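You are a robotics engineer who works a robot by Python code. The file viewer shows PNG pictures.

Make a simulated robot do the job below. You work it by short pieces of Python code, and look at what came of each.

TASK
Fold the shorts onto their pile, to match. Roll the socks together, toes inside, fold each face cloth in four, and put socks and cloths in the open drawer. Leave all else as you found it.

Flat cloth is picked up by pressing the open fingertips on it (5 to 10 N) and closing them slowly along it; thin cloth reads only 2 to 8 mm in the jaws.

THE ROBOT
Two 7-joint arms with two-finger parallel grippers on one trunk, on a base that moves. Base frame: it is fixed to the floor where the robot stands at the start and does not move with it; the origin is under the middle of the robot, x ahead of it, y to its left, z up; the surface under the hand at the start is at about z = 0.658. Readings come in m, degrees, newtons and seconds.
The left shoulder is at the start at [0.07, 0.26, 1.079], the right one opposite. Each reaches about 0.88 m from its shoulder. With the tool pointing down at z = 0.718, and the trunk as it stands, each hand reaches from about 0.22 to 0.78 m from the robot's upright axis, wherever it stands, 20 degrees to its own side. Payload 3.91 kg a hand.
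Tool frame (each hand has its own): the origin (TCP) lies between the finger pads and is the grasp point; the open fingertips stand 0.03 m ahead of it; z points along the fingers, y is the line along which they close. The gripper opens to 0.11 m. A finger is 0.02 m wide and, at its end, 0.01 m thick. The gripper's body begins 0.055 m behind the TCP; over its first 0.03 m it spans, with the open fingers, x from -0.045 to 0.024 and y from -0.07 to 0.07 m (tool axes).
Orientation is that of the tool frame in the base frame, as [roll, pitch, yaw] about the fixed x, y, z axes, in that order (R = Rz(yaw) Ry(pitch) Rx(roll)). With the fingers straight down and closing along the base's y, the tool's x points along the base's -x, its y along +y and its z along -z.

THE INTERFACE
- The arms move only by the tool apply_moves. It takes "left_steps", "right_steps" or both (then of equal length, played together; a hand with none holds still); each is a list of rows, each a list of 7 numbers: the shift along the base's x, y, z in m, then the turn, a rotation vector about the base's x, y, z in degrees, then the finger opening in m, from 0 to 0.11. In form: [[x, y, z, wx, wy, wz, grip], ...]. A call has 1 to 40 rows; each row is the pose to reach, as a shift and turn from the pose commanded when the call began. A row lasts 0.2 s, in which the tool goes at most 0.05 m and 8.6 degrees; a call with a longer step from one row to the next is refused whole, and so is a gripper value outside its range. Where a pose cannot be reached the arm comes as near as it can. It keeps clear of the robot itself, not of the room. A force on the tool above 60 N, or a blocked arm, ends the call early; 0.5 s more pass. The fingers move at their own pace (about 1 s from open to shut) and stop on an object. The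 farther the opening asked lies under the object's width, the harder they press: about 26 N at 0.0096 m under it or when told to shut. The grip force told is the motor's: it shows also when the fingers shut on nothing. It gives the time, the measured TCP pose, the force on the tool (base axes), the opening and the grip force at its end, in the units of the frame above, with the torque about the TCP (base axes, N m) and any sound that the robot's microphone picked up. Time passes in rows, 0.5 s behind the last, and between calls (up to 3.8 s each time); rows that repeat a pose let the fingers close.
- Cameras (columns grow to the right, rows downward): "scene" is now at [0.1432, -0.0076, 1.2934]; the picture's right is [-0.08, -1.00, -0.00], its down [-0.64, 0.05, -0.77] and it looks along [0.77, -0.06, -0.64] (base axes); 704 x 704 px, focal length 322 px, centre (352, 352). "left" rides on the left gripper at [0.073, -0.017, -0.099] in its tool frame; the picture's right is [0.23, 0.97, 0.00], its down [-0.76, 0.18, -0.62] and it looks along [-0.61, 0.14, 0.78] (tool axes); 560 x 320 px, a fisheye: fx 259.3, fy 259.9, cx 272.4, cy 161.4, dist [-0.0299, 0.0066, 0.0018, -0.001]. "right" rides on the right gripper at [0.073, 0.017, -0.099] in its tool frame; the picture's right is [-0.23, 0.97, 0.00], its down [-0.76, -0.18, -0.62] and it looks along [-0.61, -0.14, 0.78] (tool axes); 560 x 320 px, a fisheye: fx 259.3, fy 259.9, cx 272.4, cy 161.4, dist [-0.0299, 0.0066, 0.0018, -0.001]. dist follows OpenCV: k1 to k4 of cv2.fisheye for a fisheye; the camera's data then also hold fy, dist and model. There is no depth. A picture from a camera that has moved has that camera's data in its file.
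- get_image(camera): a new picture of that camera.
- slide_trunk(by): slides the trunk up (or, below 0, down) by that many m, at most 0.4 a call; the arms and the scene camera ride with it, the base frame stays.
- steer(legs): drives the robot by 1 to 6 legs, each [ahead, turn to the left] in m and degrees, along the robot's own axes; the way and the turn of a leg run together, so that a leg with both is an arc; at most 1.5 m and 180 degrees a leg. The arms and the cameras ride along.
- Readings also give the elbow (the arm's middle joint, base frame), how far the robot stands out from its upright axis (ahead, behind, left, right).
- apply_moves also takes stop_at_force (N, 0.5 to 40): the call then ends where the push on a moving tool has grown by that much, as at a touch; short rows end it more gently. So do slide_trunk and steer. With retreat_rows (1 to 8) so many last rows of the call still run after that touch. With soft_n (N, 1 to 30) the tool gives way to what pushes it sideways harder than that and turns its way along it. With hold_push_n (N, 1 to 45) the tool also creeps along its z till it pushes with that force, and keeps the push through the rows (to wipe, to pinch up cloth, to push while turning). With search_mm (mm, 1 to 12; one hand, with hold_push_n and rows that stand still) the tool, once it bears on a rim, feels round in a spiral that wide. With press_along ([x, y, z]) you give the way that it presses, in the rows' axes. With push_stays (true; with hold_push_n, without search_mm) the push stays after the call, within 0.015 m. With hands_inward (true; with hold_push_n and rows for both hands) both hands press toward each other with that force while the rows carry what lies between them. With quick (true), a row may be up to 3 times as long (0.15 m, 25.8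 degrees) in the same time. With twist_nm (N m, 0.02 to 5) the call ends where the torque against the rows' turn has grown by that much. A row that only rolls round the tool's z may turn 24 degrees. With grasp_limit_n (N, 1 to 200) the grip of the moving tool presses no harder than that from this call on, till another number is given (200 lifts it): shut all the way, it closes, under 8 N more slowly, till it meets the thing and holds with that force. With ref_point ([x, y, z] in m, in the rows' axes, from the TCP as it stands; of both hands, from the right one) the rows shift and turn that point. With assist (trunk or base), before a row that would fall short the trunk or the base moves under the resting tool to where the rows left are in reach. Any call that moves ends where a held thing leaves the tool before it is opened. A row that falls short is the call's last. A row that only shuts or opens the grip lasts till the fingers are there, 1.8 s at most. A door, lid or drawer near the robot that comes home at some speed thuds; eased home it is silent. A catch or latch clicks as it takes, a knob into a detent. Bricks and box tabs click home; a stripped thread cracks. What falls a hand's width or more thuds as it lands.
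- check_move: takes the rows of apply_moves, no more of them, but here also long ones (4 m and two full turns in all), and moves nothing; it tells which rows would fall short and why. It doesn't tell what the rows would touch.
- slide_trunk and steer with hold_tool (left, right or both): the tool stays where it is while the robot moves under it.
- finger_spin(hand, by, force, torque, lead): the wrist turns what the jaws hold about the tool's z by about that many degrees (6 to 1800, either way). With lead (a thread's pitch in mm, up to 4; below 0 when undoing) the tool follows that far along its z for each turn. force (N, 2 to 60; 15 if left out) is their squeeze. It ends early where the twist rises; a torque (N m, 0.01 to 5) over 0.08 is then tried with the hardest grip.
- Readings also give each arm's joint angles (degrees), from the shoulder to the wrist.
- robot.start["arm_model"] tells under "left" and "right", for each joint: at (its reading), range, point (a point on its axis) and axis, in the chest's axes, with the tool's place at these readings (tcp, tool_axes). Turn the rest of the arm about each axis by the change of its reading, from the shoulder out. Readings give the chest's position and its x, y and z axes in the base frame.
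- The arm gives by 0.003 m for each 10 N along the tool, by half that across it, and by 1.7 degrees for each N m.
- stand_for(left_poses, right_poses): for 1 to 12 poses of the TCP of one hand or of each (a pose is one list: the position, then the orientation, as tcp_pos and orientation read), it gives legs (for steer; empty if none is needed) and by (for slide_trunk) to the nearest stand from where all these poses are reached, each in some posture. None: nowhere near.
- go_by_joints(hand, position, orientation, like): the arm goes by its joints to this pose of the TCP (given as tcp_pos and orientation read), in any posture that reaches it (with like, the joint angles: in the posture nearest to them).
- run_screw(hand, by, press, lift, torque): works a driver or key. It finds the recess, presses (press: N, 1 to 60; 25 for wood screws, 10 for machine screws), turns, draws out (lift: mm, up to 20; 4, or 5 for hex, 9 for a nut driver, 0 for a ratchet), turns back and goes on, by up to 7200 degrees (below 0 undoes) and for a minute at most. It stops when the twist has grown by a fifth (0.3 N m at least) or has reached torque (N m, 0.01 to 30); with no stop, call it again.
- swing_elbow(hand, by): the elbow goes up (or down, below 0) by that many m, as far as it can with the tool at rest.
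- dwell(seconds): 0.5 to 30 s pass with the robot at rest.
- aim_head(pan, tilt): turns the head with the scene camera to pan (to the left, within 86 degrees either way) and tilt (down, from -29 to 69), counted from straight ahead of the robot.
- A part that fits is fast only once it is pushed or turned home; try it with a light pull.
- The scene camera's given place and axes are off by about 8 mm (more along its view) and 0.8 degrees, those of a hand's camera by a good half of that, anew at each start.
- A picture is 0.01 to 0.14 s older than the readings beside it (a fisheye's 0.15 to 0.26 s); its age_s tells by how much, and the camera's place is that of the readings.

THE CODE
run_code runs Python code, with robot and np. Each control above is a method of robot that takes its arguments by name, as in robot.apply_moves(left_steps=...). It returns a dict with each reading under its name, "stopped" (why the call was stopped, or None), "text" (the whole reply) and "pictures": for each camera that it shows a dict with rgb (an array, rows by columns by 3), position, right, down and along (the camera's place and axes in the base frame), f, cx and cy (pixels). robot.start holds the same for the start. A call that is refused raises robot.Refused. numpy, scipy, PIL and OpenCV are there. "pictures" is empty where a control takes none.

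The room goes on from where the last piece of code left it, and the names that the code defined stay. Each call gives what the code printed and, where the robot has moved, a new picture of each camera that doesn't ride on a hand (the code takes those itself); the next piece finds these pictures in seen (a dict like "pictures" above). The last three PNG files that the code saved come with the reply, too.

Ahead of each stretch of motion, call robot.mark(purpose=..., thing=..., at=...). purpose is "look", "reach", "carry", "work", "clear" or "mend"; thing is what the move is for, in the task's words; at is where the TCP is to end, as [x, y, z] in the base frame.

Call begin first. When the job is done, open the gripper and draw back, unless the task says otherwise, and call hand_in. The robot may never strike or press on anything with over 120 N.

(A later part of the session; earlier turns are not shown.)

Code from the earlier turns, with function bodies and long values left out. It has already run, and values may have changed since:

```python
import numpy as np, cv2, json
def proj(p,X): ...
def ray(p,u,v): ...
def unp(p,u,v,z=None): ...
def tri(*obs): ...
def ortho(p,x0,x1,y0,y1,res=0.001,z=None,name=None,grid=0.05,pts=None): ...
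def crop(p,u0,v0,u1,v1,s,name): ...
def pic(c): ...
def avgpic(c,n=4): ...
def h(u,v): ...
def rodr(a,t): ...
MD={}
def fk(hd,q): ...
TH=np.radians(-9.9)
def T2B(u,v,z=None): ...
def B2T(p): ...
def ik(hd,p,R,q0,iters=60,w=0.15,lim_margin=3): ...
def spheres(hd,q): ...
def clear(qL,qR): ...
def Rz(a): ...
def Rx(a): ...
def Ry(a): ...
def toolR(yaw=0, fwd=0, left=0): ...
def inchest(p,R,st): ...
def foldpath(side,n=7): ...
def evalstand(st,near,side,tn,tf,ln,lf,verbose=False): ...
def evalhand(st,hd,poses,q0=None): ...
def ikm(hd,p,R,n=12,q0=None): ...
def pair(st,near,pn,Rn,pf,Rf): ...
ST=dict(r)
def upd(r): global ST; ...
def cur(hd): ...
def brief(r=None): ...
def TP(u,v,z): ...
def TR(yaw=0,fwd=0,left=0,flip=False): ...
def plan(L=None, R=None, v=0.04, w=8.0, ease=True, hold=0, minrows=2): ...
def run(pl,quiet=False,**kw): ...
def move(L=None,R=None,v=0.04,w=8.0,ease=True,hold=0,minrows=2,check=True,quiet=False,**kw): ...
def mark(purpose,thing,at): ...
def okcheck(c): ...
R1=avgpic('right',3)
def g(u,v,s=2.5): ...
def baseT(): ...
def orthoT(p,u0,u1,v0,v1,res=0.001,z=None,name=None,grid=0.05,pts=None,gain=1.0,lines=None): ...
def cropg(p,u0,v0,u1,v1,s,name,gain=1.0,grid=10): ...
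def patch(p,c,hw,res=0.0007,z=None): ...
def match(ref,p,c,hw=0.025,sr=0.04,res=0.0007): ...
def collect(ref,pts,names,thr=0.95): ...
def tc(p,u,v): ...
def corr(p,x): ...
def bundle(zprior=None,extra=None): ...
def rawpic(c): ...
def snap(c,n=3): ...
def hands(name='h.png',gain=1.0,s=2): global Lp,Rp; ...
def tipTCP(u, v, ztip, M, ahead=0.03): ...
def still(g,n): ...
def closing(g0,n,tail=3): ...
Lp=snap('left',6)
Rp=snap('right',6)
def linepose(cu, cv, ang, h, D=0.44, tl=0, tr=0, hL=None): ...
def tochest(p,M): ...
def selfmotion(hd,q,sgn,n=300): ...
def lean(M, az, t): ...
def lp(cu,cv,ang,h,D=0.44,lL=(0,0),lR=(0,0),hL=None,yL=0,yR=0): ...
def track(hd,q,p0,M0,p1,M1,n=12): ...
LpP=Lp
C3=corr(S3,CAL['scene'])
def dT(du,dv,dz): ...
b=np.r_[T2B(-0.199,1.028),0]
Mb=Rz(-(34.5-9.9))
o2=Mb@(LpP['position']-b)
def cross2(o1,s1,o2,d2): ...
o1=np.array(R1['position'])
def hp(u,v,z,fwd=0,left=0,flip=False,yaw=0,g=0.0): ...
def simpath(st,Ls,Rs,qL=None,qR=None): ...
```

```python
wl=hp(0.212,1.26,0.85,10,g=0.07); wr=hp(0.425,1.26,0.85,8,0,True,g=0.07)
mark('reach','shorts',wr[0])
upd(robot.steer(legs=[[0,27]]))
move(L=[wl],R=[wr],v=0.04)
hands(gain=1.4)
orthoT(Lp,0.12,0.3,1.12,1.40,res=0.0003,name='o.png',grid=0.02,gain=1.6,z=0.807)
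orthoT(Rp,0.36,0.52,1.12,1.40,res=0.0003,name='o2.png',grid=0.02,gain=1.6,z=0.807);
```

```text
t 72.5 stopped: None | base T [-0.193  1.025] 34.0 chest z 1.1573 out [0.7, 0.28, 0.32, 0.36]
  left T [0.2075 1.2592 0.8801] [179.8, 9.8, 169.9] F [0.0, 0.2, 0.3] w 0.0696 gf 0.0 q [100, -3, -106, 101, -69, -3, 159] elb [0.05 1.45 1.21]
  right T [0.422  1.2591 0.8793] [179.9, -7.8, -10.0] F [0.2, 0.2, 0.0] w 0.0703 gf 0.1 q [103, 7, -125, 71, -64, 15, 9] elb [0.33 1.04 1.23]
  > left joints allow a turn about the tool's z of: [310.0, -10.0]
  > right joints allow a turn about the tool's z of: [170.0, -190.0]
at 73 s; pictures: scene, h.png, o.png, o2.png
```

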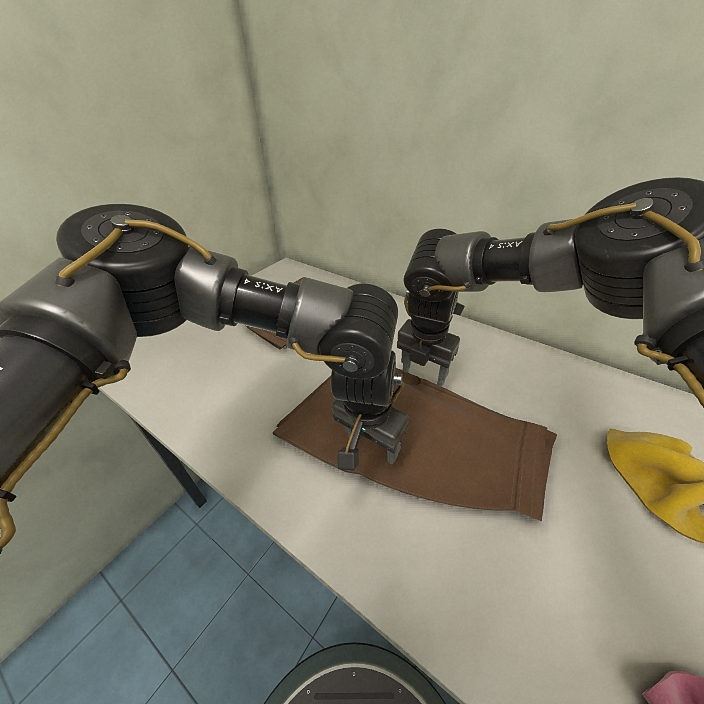

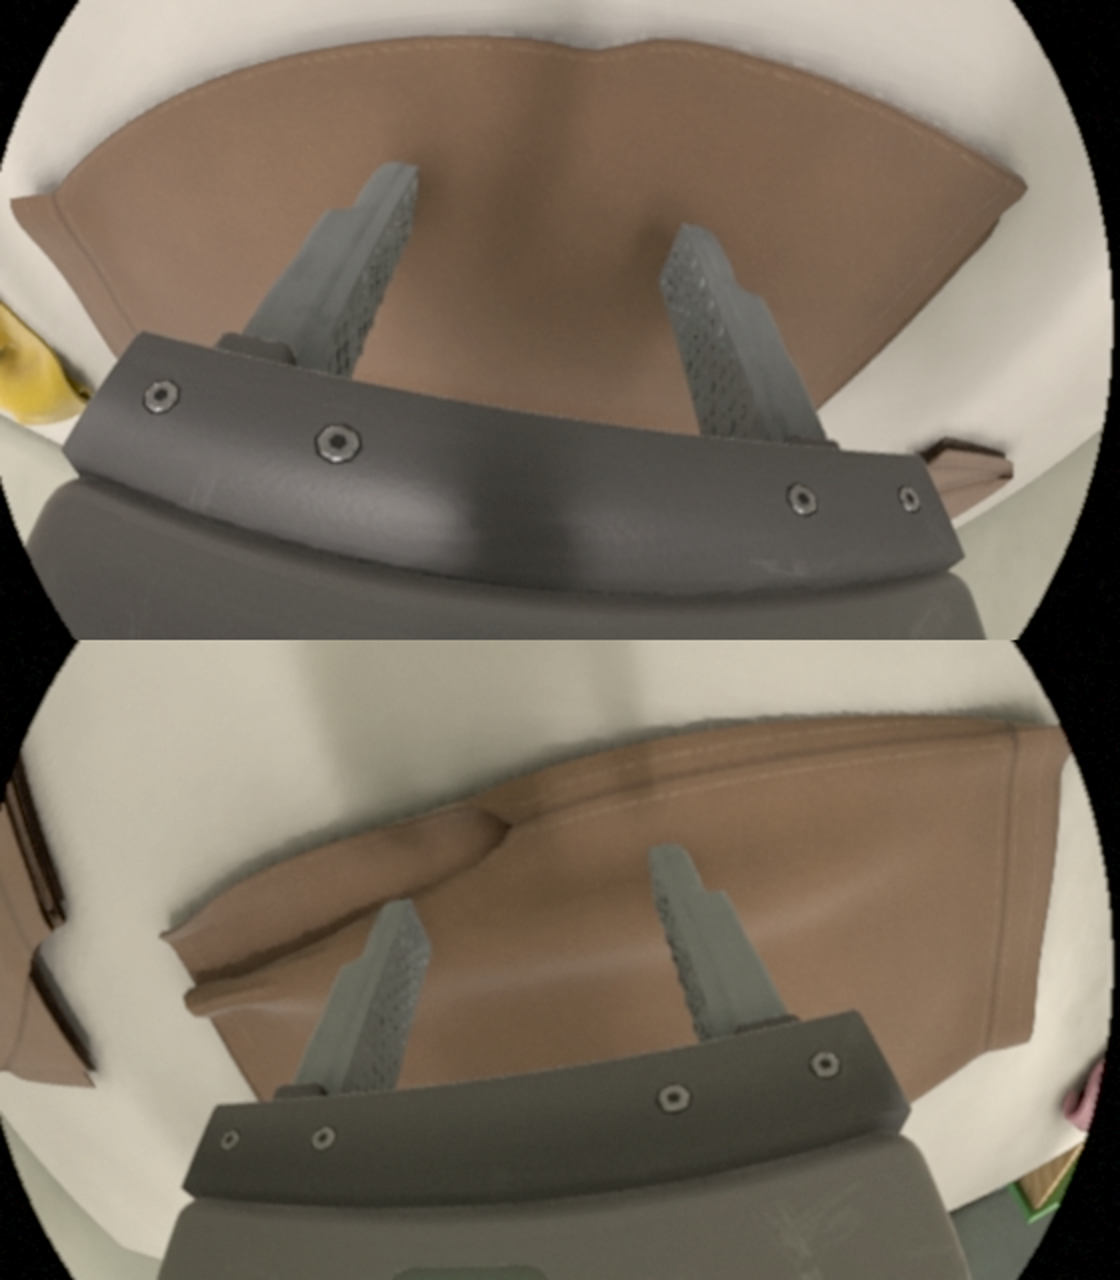

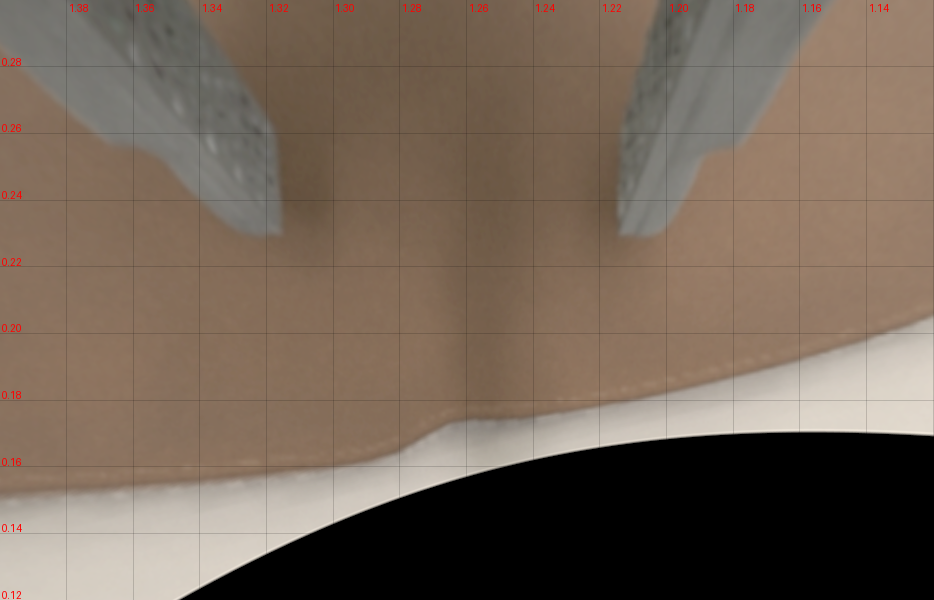

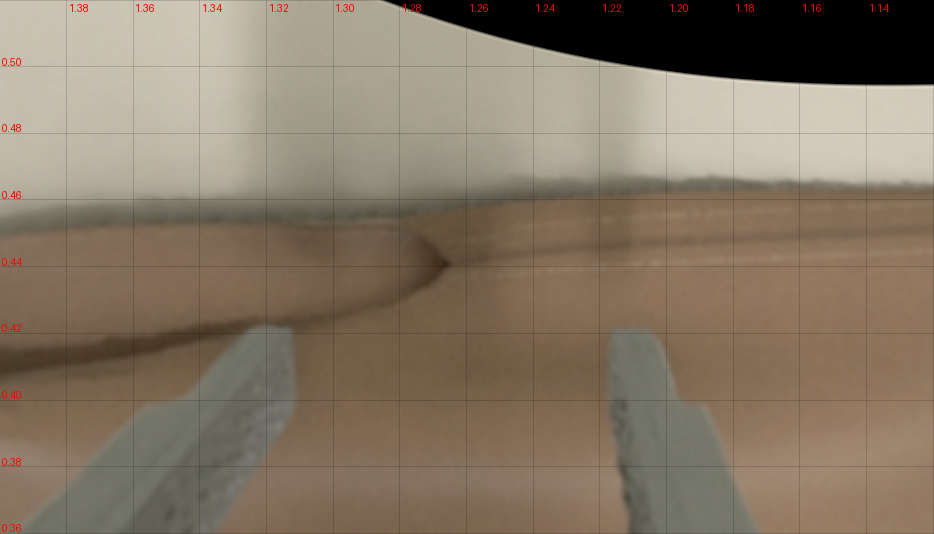

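```python
wl=hp(0.211,1.26,0.816,10,g=0.07); wr=hp(0.414,1.26,0.818,8,0,True,g=0.07)
mark('reach','shorts',wr[0]-[0,0,0.01])
move(L=[wl],R=[wr],v=0.025,quiet=True)
rows=still(0.07,6)+closing(0.07,4,1)
run(dict(left_steps=rows,right_steps=rows),hold_push_n=9)
hands(gain=1.4)
```

```text
t 77.9 stopped: None | base T [-0.193  1.025] 34.0 chest z 1.1573 out [0.69, 0.28, 0.32, 0.36]
  left T [0.2072 1.2597 0.8362] [-179.7, 10.6, 170.5] F [-0.5, 1.1, 9.7] w 0.0098 gf 24.9 q [95, -3, -109, 99, -66, -8, 157] elb [0.05 1.45 1.18]
  right T [0.4107 1.26   0.8356] [-180.0, -8.5, -10.1] F [0.5, -1.0, 8.0] w 0.0105 gf 23.6 q [99, 7, -125, 71, -61, 10, 10] elb [0.33 1.05 1.2 ]
  > left joints allow a turn about the tool's z of: [340.0, -20.0]
  > right joints allow a turn about the tool's z of: [170.0, -190.0]
at 78 s; pictures: scene, h.png
```

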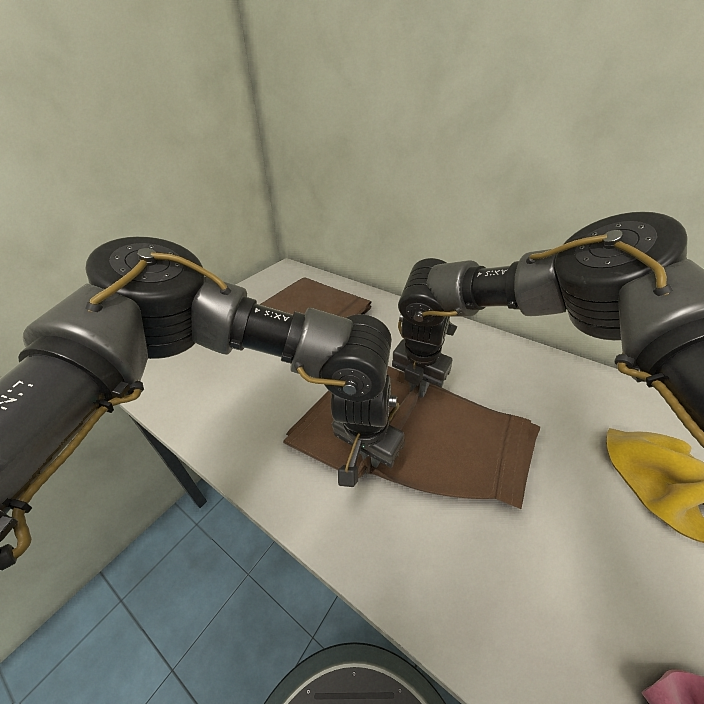

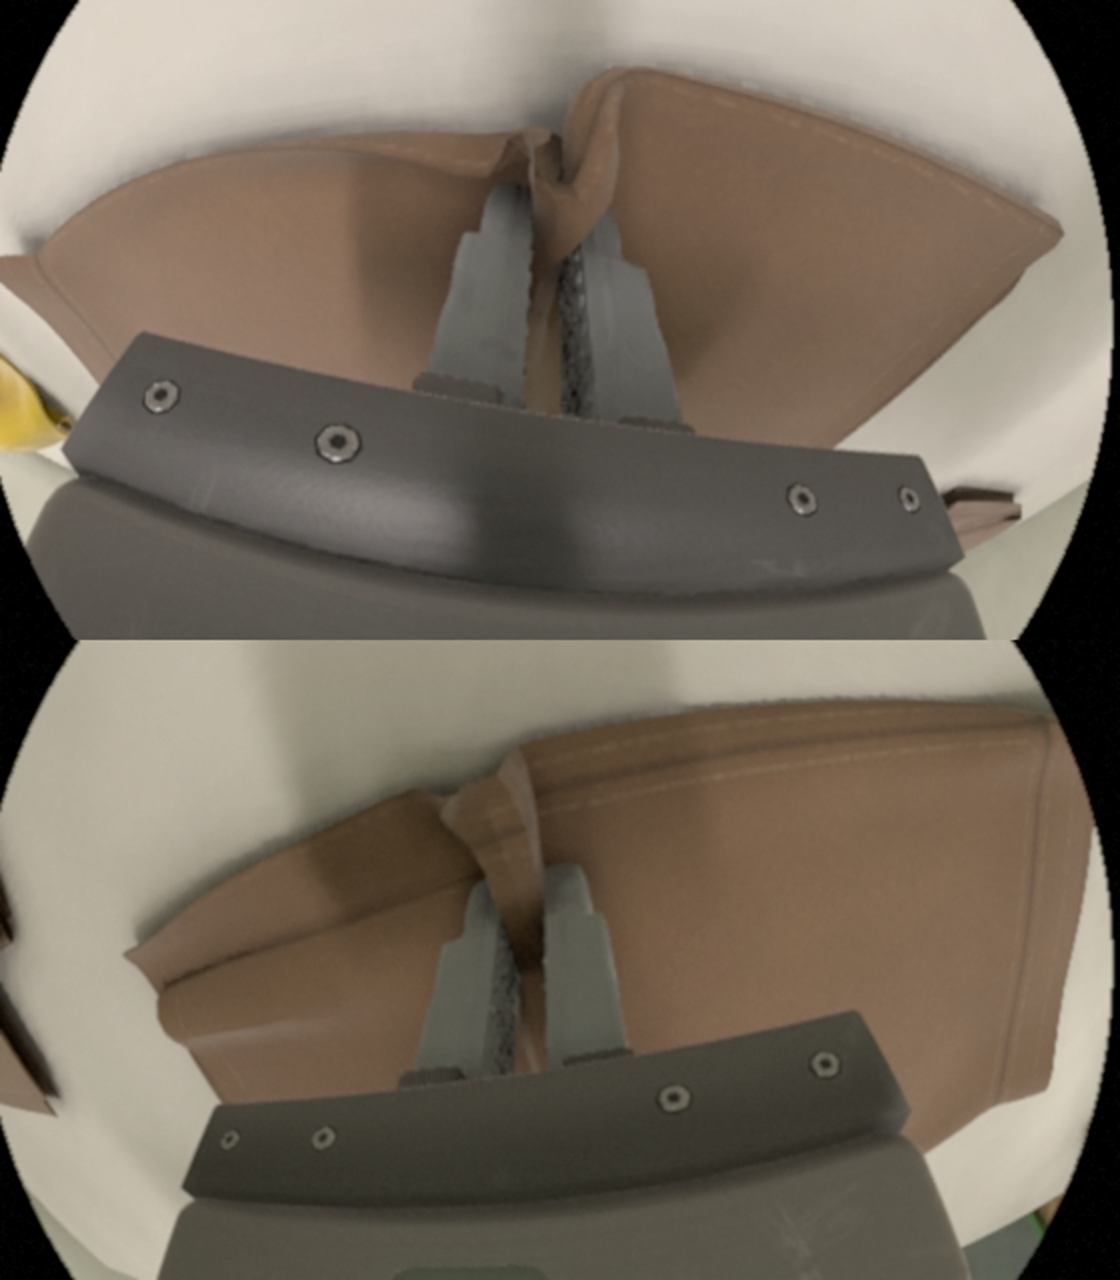

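```python
st=(-0.08,1.43,40,1.158)
simpath(st,[hp(0.415,1.50,1.10,15,-28),hp(0.415,1.64,0.96,16,-20),hp(0.415,1.771,0.835,19,-5)],[hp(0.618,1.50,1.10,14,-8,True),hp(0.618,1.64,0.96,18,0,True),hp(0.618,1.771,0.835,27,4,True)])
Ls=[hp(0.212,1.255,0.90,10,-4),hp(0.215,1.21,1.02,12,-15),hp(0.22,1.15,1.105,14,-25)]
Rs=[hp(0.415,1.255,0.90,8,0,True),hp(0.418,1.21,1.02,10,-4,True),hp(0.423,1.15,1.105,13,-8,True)]
mark('work','shorts',Rs[-1][0])
move(L=Ls,R=Rs,v=0.028,w=5)
hands(gain=1.4)
```

```text
l [116, -17, -86, 71, -60, 27, 157] e0.000/0 d0.572 elb[0.14 1.77 1.31] r [137, 26, -137, 84, -81, 28, -9] e0.000/0 d0.517 elb[0.43 1.33 1.4 ] [0.064 0.135]
 l [104, -5, -98, 80, -57, 16, 145] e0.000/0 d0.549 elb[0.13 1.86 1.24] r [117, 18, -132, 78, -66, 14, 7] e0.000/0 d0.548 elb[0.46 1.42 1.31] [0.068 0.174]
 l [96, -1, -112, 77, -52, 3, 131] e0.000/0 d0.561 elb[0.12 1.89 1.19] r [97, -2, -136, 49, -57, 7, 10] e0.000/0 d0.625 elb[0.41 1.55 1.18] [0.026 0.187]
t 81.9 stopped: None | base T [-0.193  1.025] 34.0 chest z 1.1576 out [0.64, 0.28, 0.32, 0.39]
  left T [0.2131 1.163  1.1269] [-154.4, 12.3, 175.6] F [-0.1, 0.4, -1.5] w 0.0084 gf 21.1 q [114, 2, -80, 100, -66, 21, 169] elb [0.01 1.46 1.32]
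  right T [0.4166 1.1544 1.1293] [172.0, -12.4, -8.0] F [-0.1, 0.2, -1.3] w 0.0098 gf 22.4 q [137, 11, -134, 86, -74, 36, 4] elb [0.26 0.96 1.42]
  > left joints allow a turn about the tool's z of: [360.0, 0.0]
  > right joints allow a turn about the tool's z of: [170.0, -180.0]
at 82 s; pictures: scene, h.png
```

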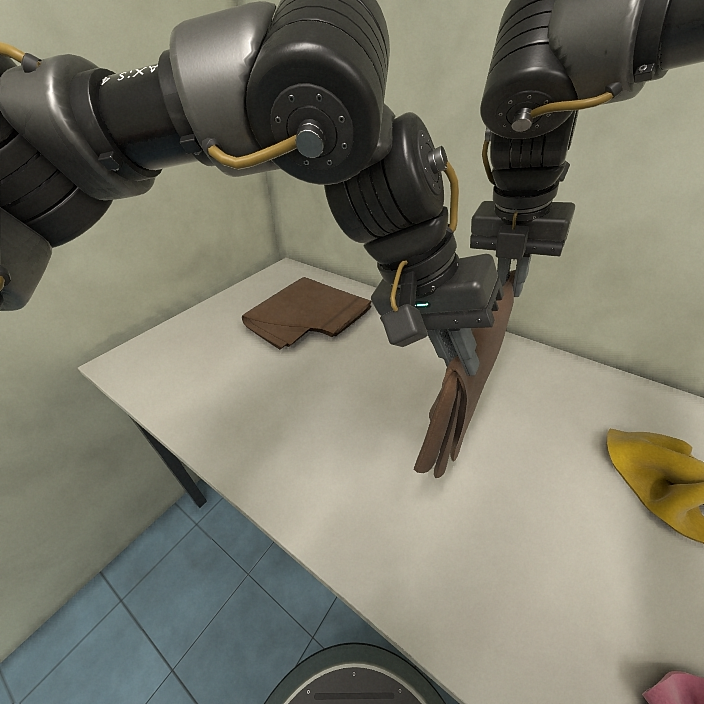

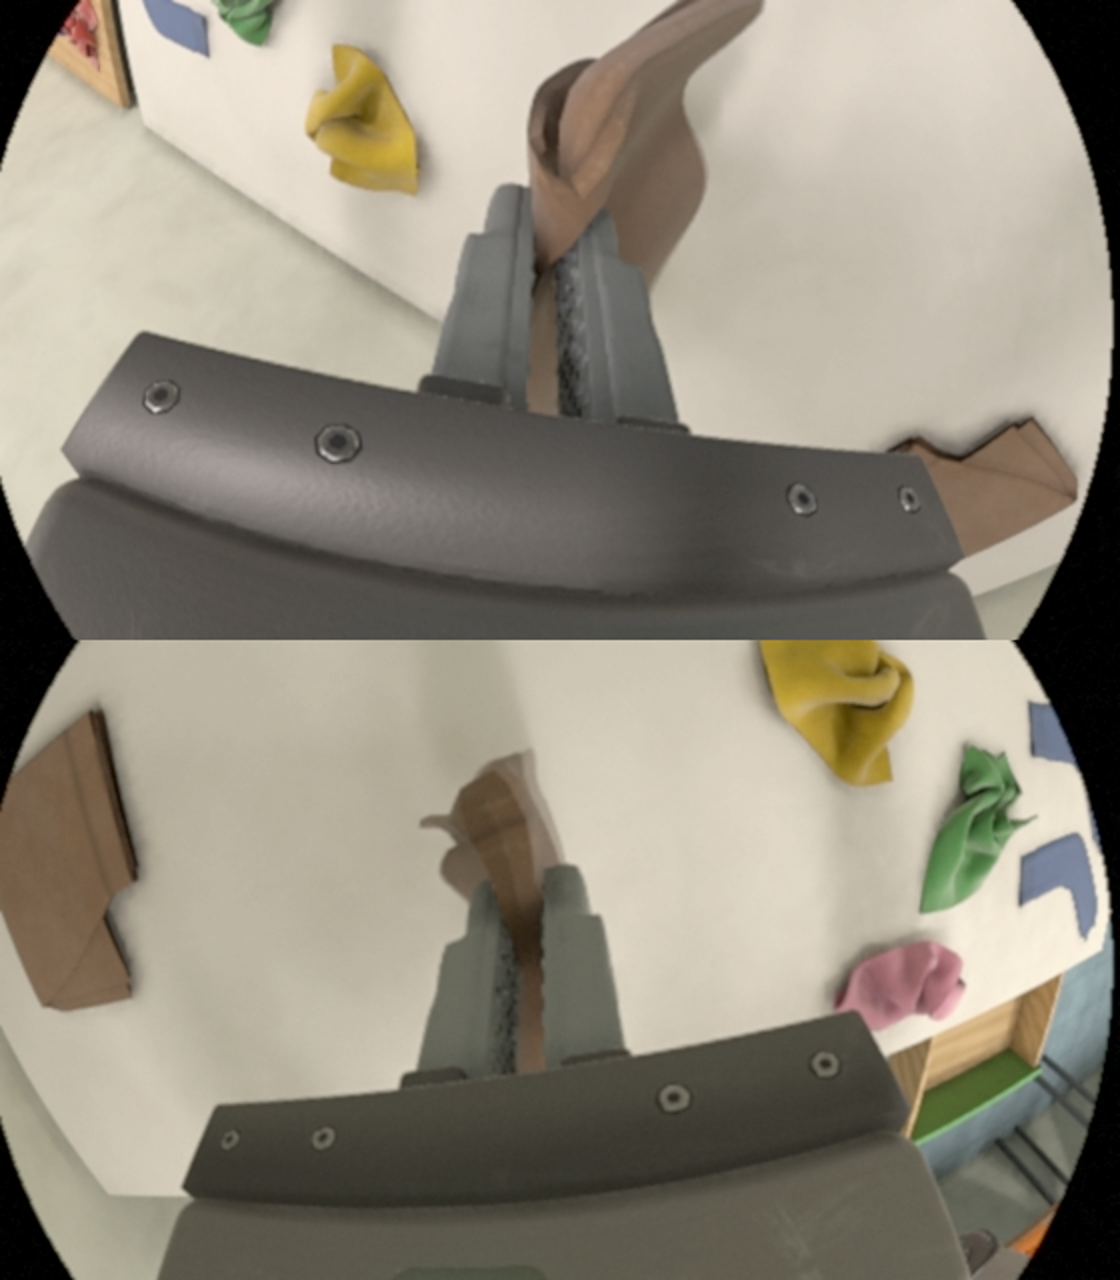

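```python
def arc_to(u,v,hd):
    u0,v0,h0=baseT(); d=np.degrees(np.arctan2(v-v0,u-u0)); ch=np.hypot(u-u0,v-v0); tn=2*(hd-d); tn=(tn+180)%360-180
    hs=hd-tn; a=np.radians(abs(tn))/2
    return [[0,float((hs-h0+180)%360-180)],[float(ch*(a/np.sin(a) if a>1e-6 else 1)),float(tn)]]
legs=arc_to(-0.085,1.43,40); print(legs)
mark('carry','shorts',TP(0.52,1.62,1.13))
r=upd(robot.steer(legs=legs)); brief()
hands(gain=1.4)
S=snap('scene',4)
orthoT(Rp,0.3,0.75,1.45,1.9,res=0.0005,name='o2.png',grid=0.02,gain=1.6,z=0.822);
```

```text
[[0, 76.00715085221879], [0.4460785514929638, -70.00715085221879]]
t 89.6 stopped: None | base T [-0.093  1.433] 40.2 chest z 1.1575 out [0.64, 0.28, 0.32, 0.39]
  left T [0.303  1.609  1.1268] [-154.4, 12.2, -178.6] F [0.1, 0.5, -1.2] w 0.0077 gf 19.7 q [114, 2, -80, 100, -66, 21, 169] elb [0.07 1.89 1.32]
  right T [0.5064 1.6212 1.1289] [172.0, -12.4, -2.3] F [0.1, 0.2, -1.4] w 0.0084 gf 18.8 q [137, 11, -134, 86, -74, 36, 4] elb [0.37 1.41 1.42]
  > cut short: leg 2
at 91 s; pictures: scene, h.png, o2.png
```

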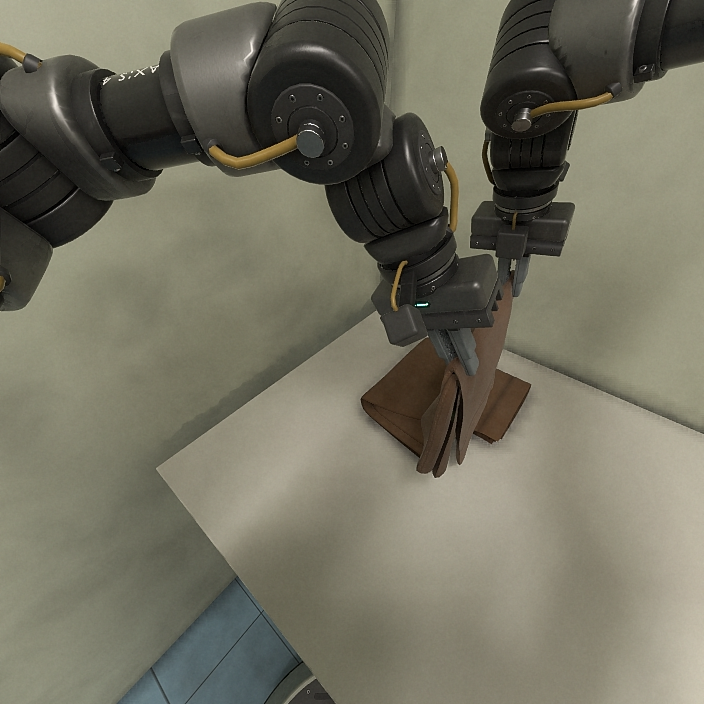

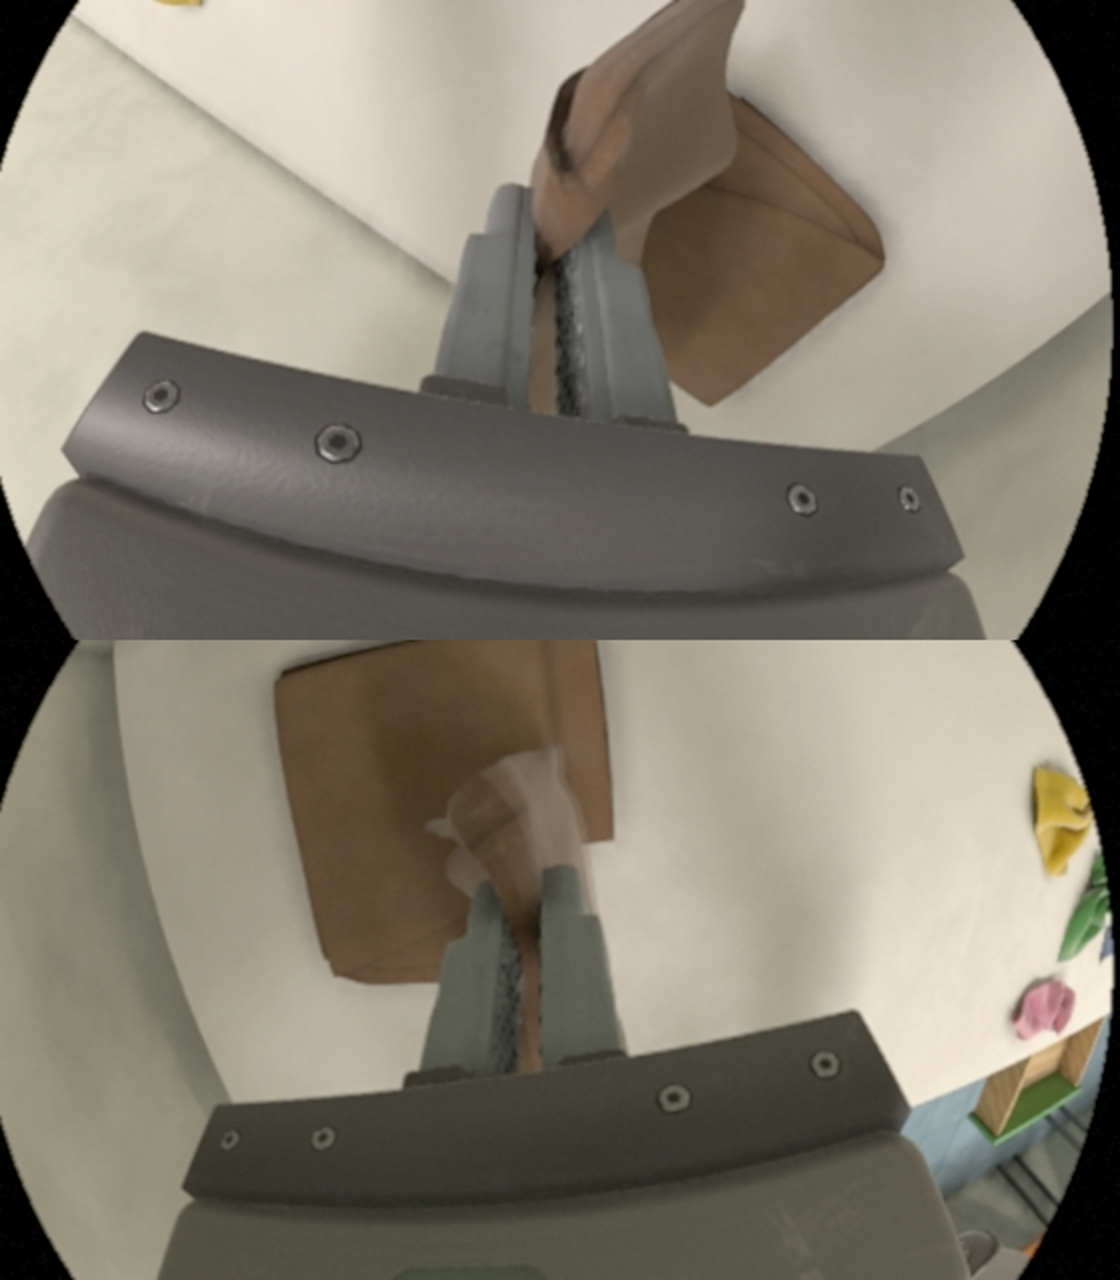

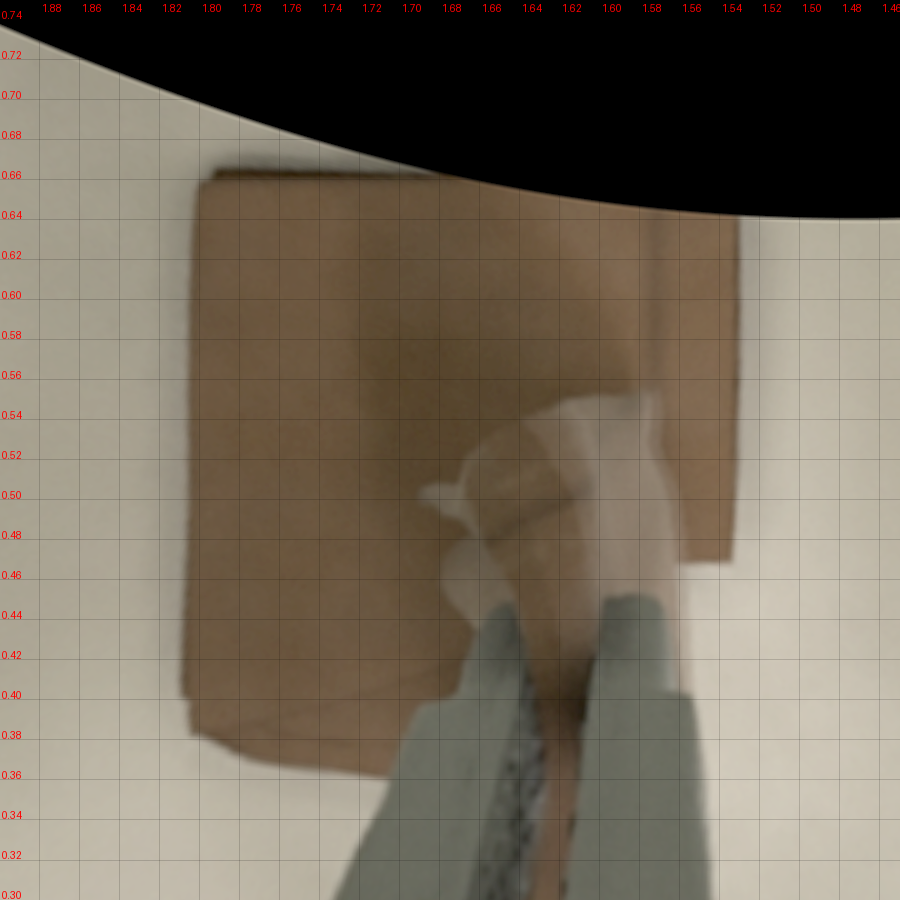

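```python
print(r['text'][-300:])
Ls=[hp(0.38,1.54,1.10,14,-27),hp(0.416,1.50,1.085,15,-28),hp(0.416,1.525,1.058,15,-27),hp(0.416,1.64,0.952,17,-21),hp(0.416,1.745,0.862,20,-12),hp(0.416,1.773,0.843,20,-10)]
Rs=[hp(0.583,1.545,1.10,14,-8,True),hp(0.619,1.50,1.085,15,-9,True),hp(0.619,1.525,1.058,16,-8,True),hp(0.619,1.64,0.952,20,-3,True),hp(0.619,1.745,0.862,27,0,True),hp(0.619,1.773,0.843,29,0,True)]
pl=plan(L=Ls,R=Rs,v=0.024,w=5); print(len(pl['left_steps']),robot.check_move(**pl)['text'])
simpath(baseT()+(ST['chest position'][2],),Ls,Rs,np.array(ST['left_joint angles']),np.array(ST['right_joint angles']))
```

```text
runk travel left (down, up): [-0.668, 0.272]
robot x, y, heading: [0.6301, 0.7293, 30.3]
stands out: [0.64, 0.28, 0.32, 0.39]
chest position: [0.6321, 0.73, 1.1575]
chest axes: [[0.8655, 0.5009, -0.0007], [-0.5009, 0.8655, 0.0006], [0.0009, -0.0002, 1.0]]
head pan, tilt: [0.0, 41.9]
cut short: leg 2
24 every row is in reach
 l [115, -11, -84, 77, -63, 27, 156] e0.000/0 d0.552 elb[0.11 1.81 1.31] r [138, 19, -142, 84, -74, 33, -2] e0.000/0 d0.522 elb[0.4  1.37 1.41] [0.052 0.146]
 l [114, -19, -87, 67, -60, 27, 154] e0.000/0 d0.583 elb[0.13 1.76 1.3 ] r [137, 25, -144, 85, -75, 29, -7] e0.000/0 d0.521 elb[0.42 1.34 1.4 ] [0.057 0.135]
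 l [111, -17, -89, 70, -60, 25, 152] e0.000/0 d0.576 elb[0.13 1.78 1.29] r [134, 24, -142, 85, -72, 26, -3] e0.000/0 d0.522 elb[0.42 1.35 1.38] [0.056 0.145]
 l [102, -7, -98, 76, -56, 16, 143] e0.000/0 d0.560 elb[0.12 1.86 1.23] r [118, 14, -139, 76, -62, 16, 8] e0.000/0 d0.557 elb[0.44 1.44 1.31] [0.056 0.174]
 l [96, -1, -108, 75, -51, 7, 132] e0.000/0 d0.567 elb[0.1  1.89 1.19] r [102, -1, -141, 54, -57, 12, 10] e0.000/0 d0.616 elb[0.4  1.54 1.21] [0.028 0.187]
 l [95, 0, -110, 73, -50, 7, 129] e0.000/0 d0.575 elb[0.1  1.9  1.18] r [97, -7, -144, 41, -57, 15, 8] e0.000/0 d0.637 elb[0.37 1.57 1.18] [0.013 0.182]
at 93 s; pictures: scene
```

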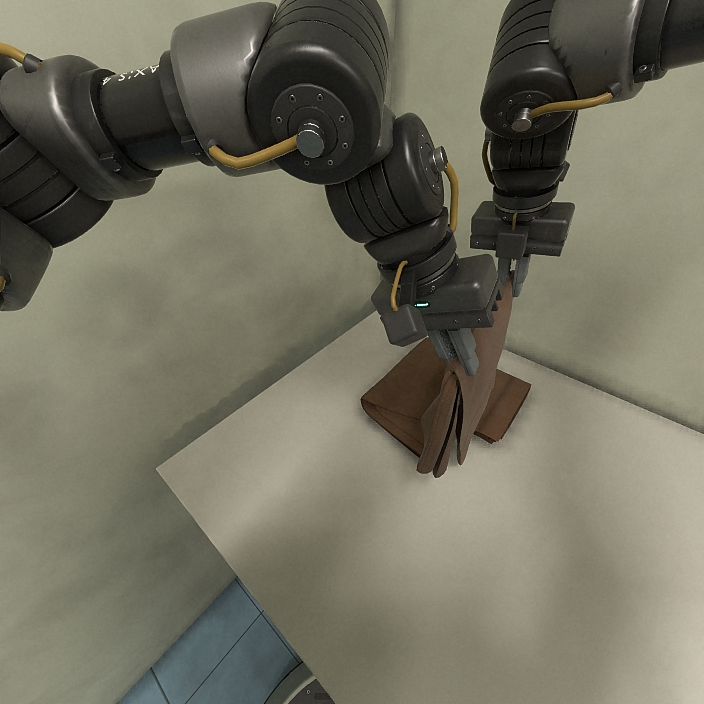

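```python
Ls[-2]=hp(0.416,1.745,0.862,22,-12); Ls[-1]=hp(0.416,1.773,0.843,23,-10)
Rs[-2]=hp(0.619,1.745,0.862,27,2,True); Rs[-1]=hp(0.619,1.773,0.843,29,3,True)
mark('carry','shorts',Rs[-1][0])
move(L=Ls,R=Rs,v=0.024,w=5)
hands(gain=1.4)
```

```text
t 98.0 stopped: None | base T [-0.093  1.433] 40.1 chest z 1.1597 out [0.78, 0.28, 0.33, 0.33]
  left T [0.4033 1.7739 0.875 ] [-168.3, 23.0, 174.4] F [0.1, -4.6, 7.6] w 0.0088 gf 22.8 q [95, 3, -110, 78, -47, 3, 130] elb [0.09 1.91 1.18]
  right T [0.6026 1.7678 0.8754] [-176.7, -29.7, -11.8] F [-1.4, -5.6, 10.3] w 0.0095 gf 21.2 q [94, -1, -125, 43, -65, -2, 0] elb [0.4  1.55 1.17]
  > left joints allow a turn about the tool's z of: [320.0, -60.0]
  > right joints allow a turn about the tool's z of: [350.0, -180.0]
at 98 s; pictures: scene, h.png
```

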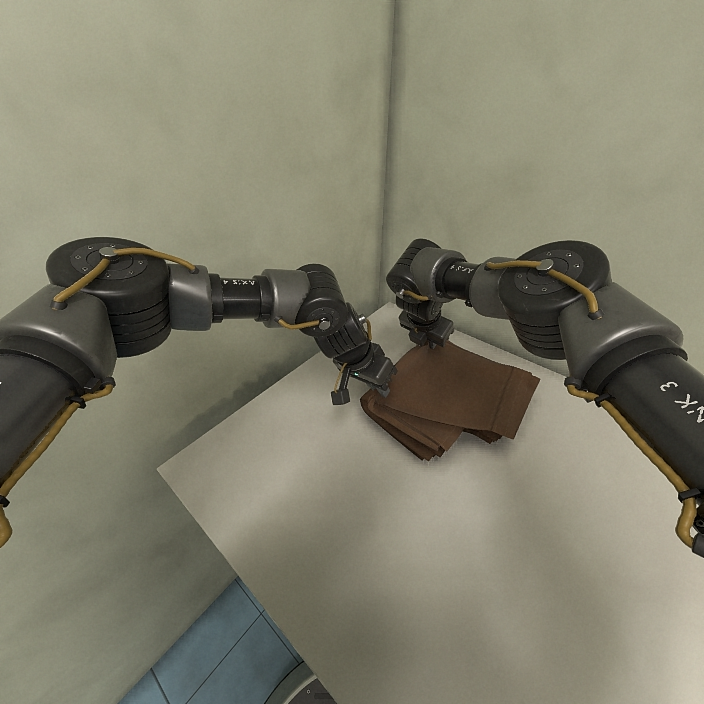

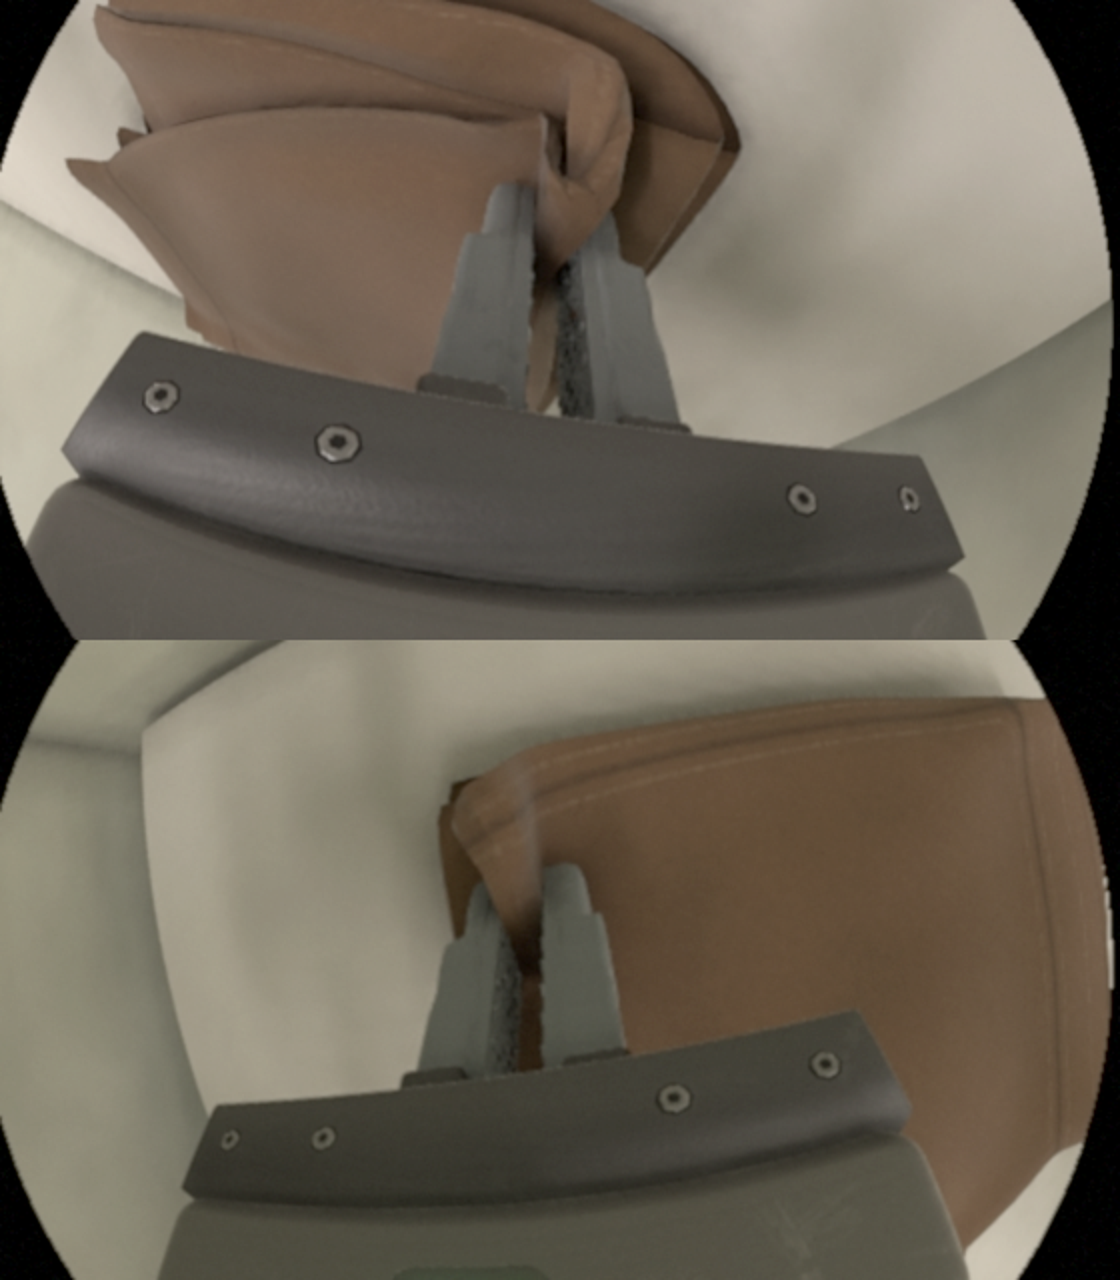

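```python
S=snap('scene',5)
PILE=[(0.664,1.806),(0.664,1.535),(0.470,1.535),(0.465,1.60),(0.384,1.806),(0.664,1.806)]
orthoT(S,0.28,0.76,1.44,1.9,res=0.0005,name='o.png',grid=0.02,gain=1.6,z=0.835,lines=[PILE])
cropg(S,340,310,560,480,6,'c1.png',gain=1.7,grid=0)
```

```text
at 98 s; pictures: o.png, c1.png
```

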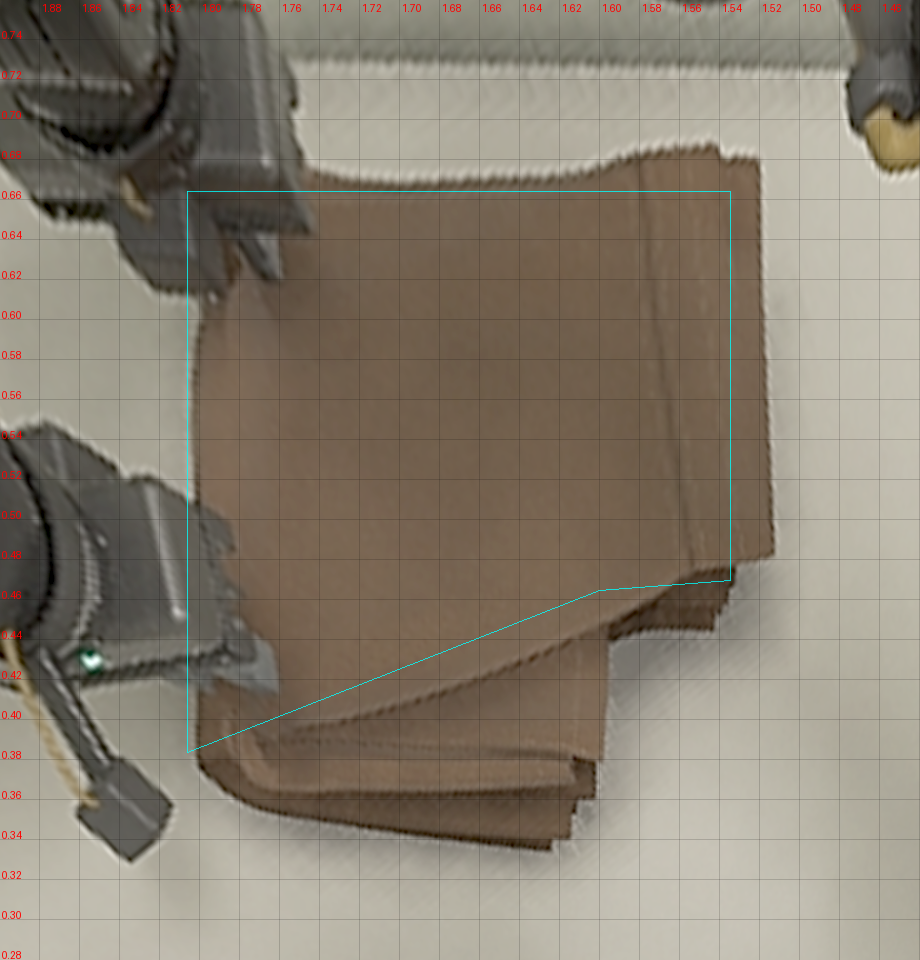

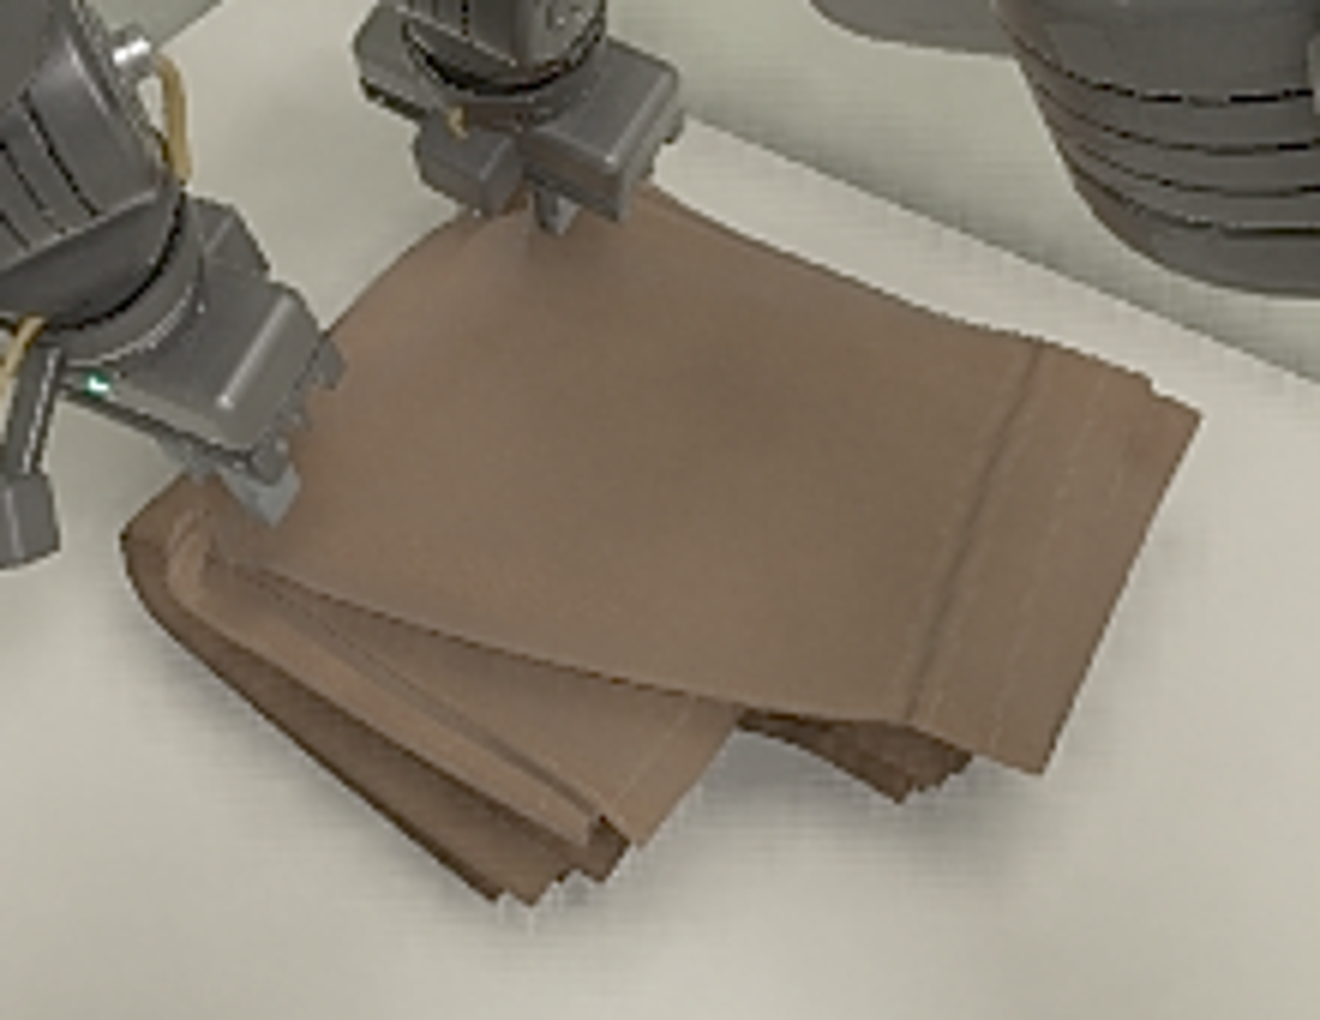

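```python
pL,ML=cur('left'); pR,MR=cur('right')
mark('carry','shorts',pR+dT(-0.003,0.01,0.004))
move(L=[(pL+dT(-0.003,0.009,0.006),None,0.0)],R=[(pR+dT(-0.003,0.011,0.006),None,0.0)],minrows=3,quiet=True)
pL,ML=cur('left'); pR,MR=cur('right')
mark('clear','shorts',pR+dT(-0.12,-0.15,0.17))
move(L=[(pL+dT(0,0.002,0.006),None,0.06)],R=[(pR+dT(0,0.002,0.006),None,0.06)],minrows=4,quiet=True)
move(L=[(pL+dT(-0.015,0.0,0.06),None,0.06),hp(0.25,1.68,1.0,8,-15,g=0.06)],R=[(pR+dT(-0.02,0.0,0.06),None,0.06),hp(0.50,1.42,1.0,10,0,True,yaw=10,g=0.06)],v=0.04)
S=snap('scene',5)
orthoT(S,0.28,0.76,1.44,1.9,res=0.0005,name='o.png',grid=0.02,gain=1.6,z=0.84,lines=[PILE])
hands(gain=1.4)
```

```text
t 104.5 stopped: None | base T [-0.092  1.433] 40.1 chest z 1.1578 out [0.5, 0.28, 0.36, 0.62]
  left T [0.2462 1.6878 1.0287] [-165.0, 7.9, 172.3] F [0.0, 0.4, 0.0] w 0.0595 gf 0.1 q [112, 10, -94, 111, -64, 19, 160] elb [0.04 1.93 1.3 ]
  right T [0.4954 1.4179 1.0298] [-179.6, -10.2, -0.1] F [0.1, 0.3, -0.1] w 0.0602 gf 0.0 q [139, 53, -129, 127, -76, 13, 7] elb [0.45 1.17 1.33]
  > left joints allow a turn about the tool's z of: [340.0, -10.0]
  > right joints allow a turn about the tool's z of: [160.0, -180.0]
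at 104 s; pictures: scene, o.png, h.png
```

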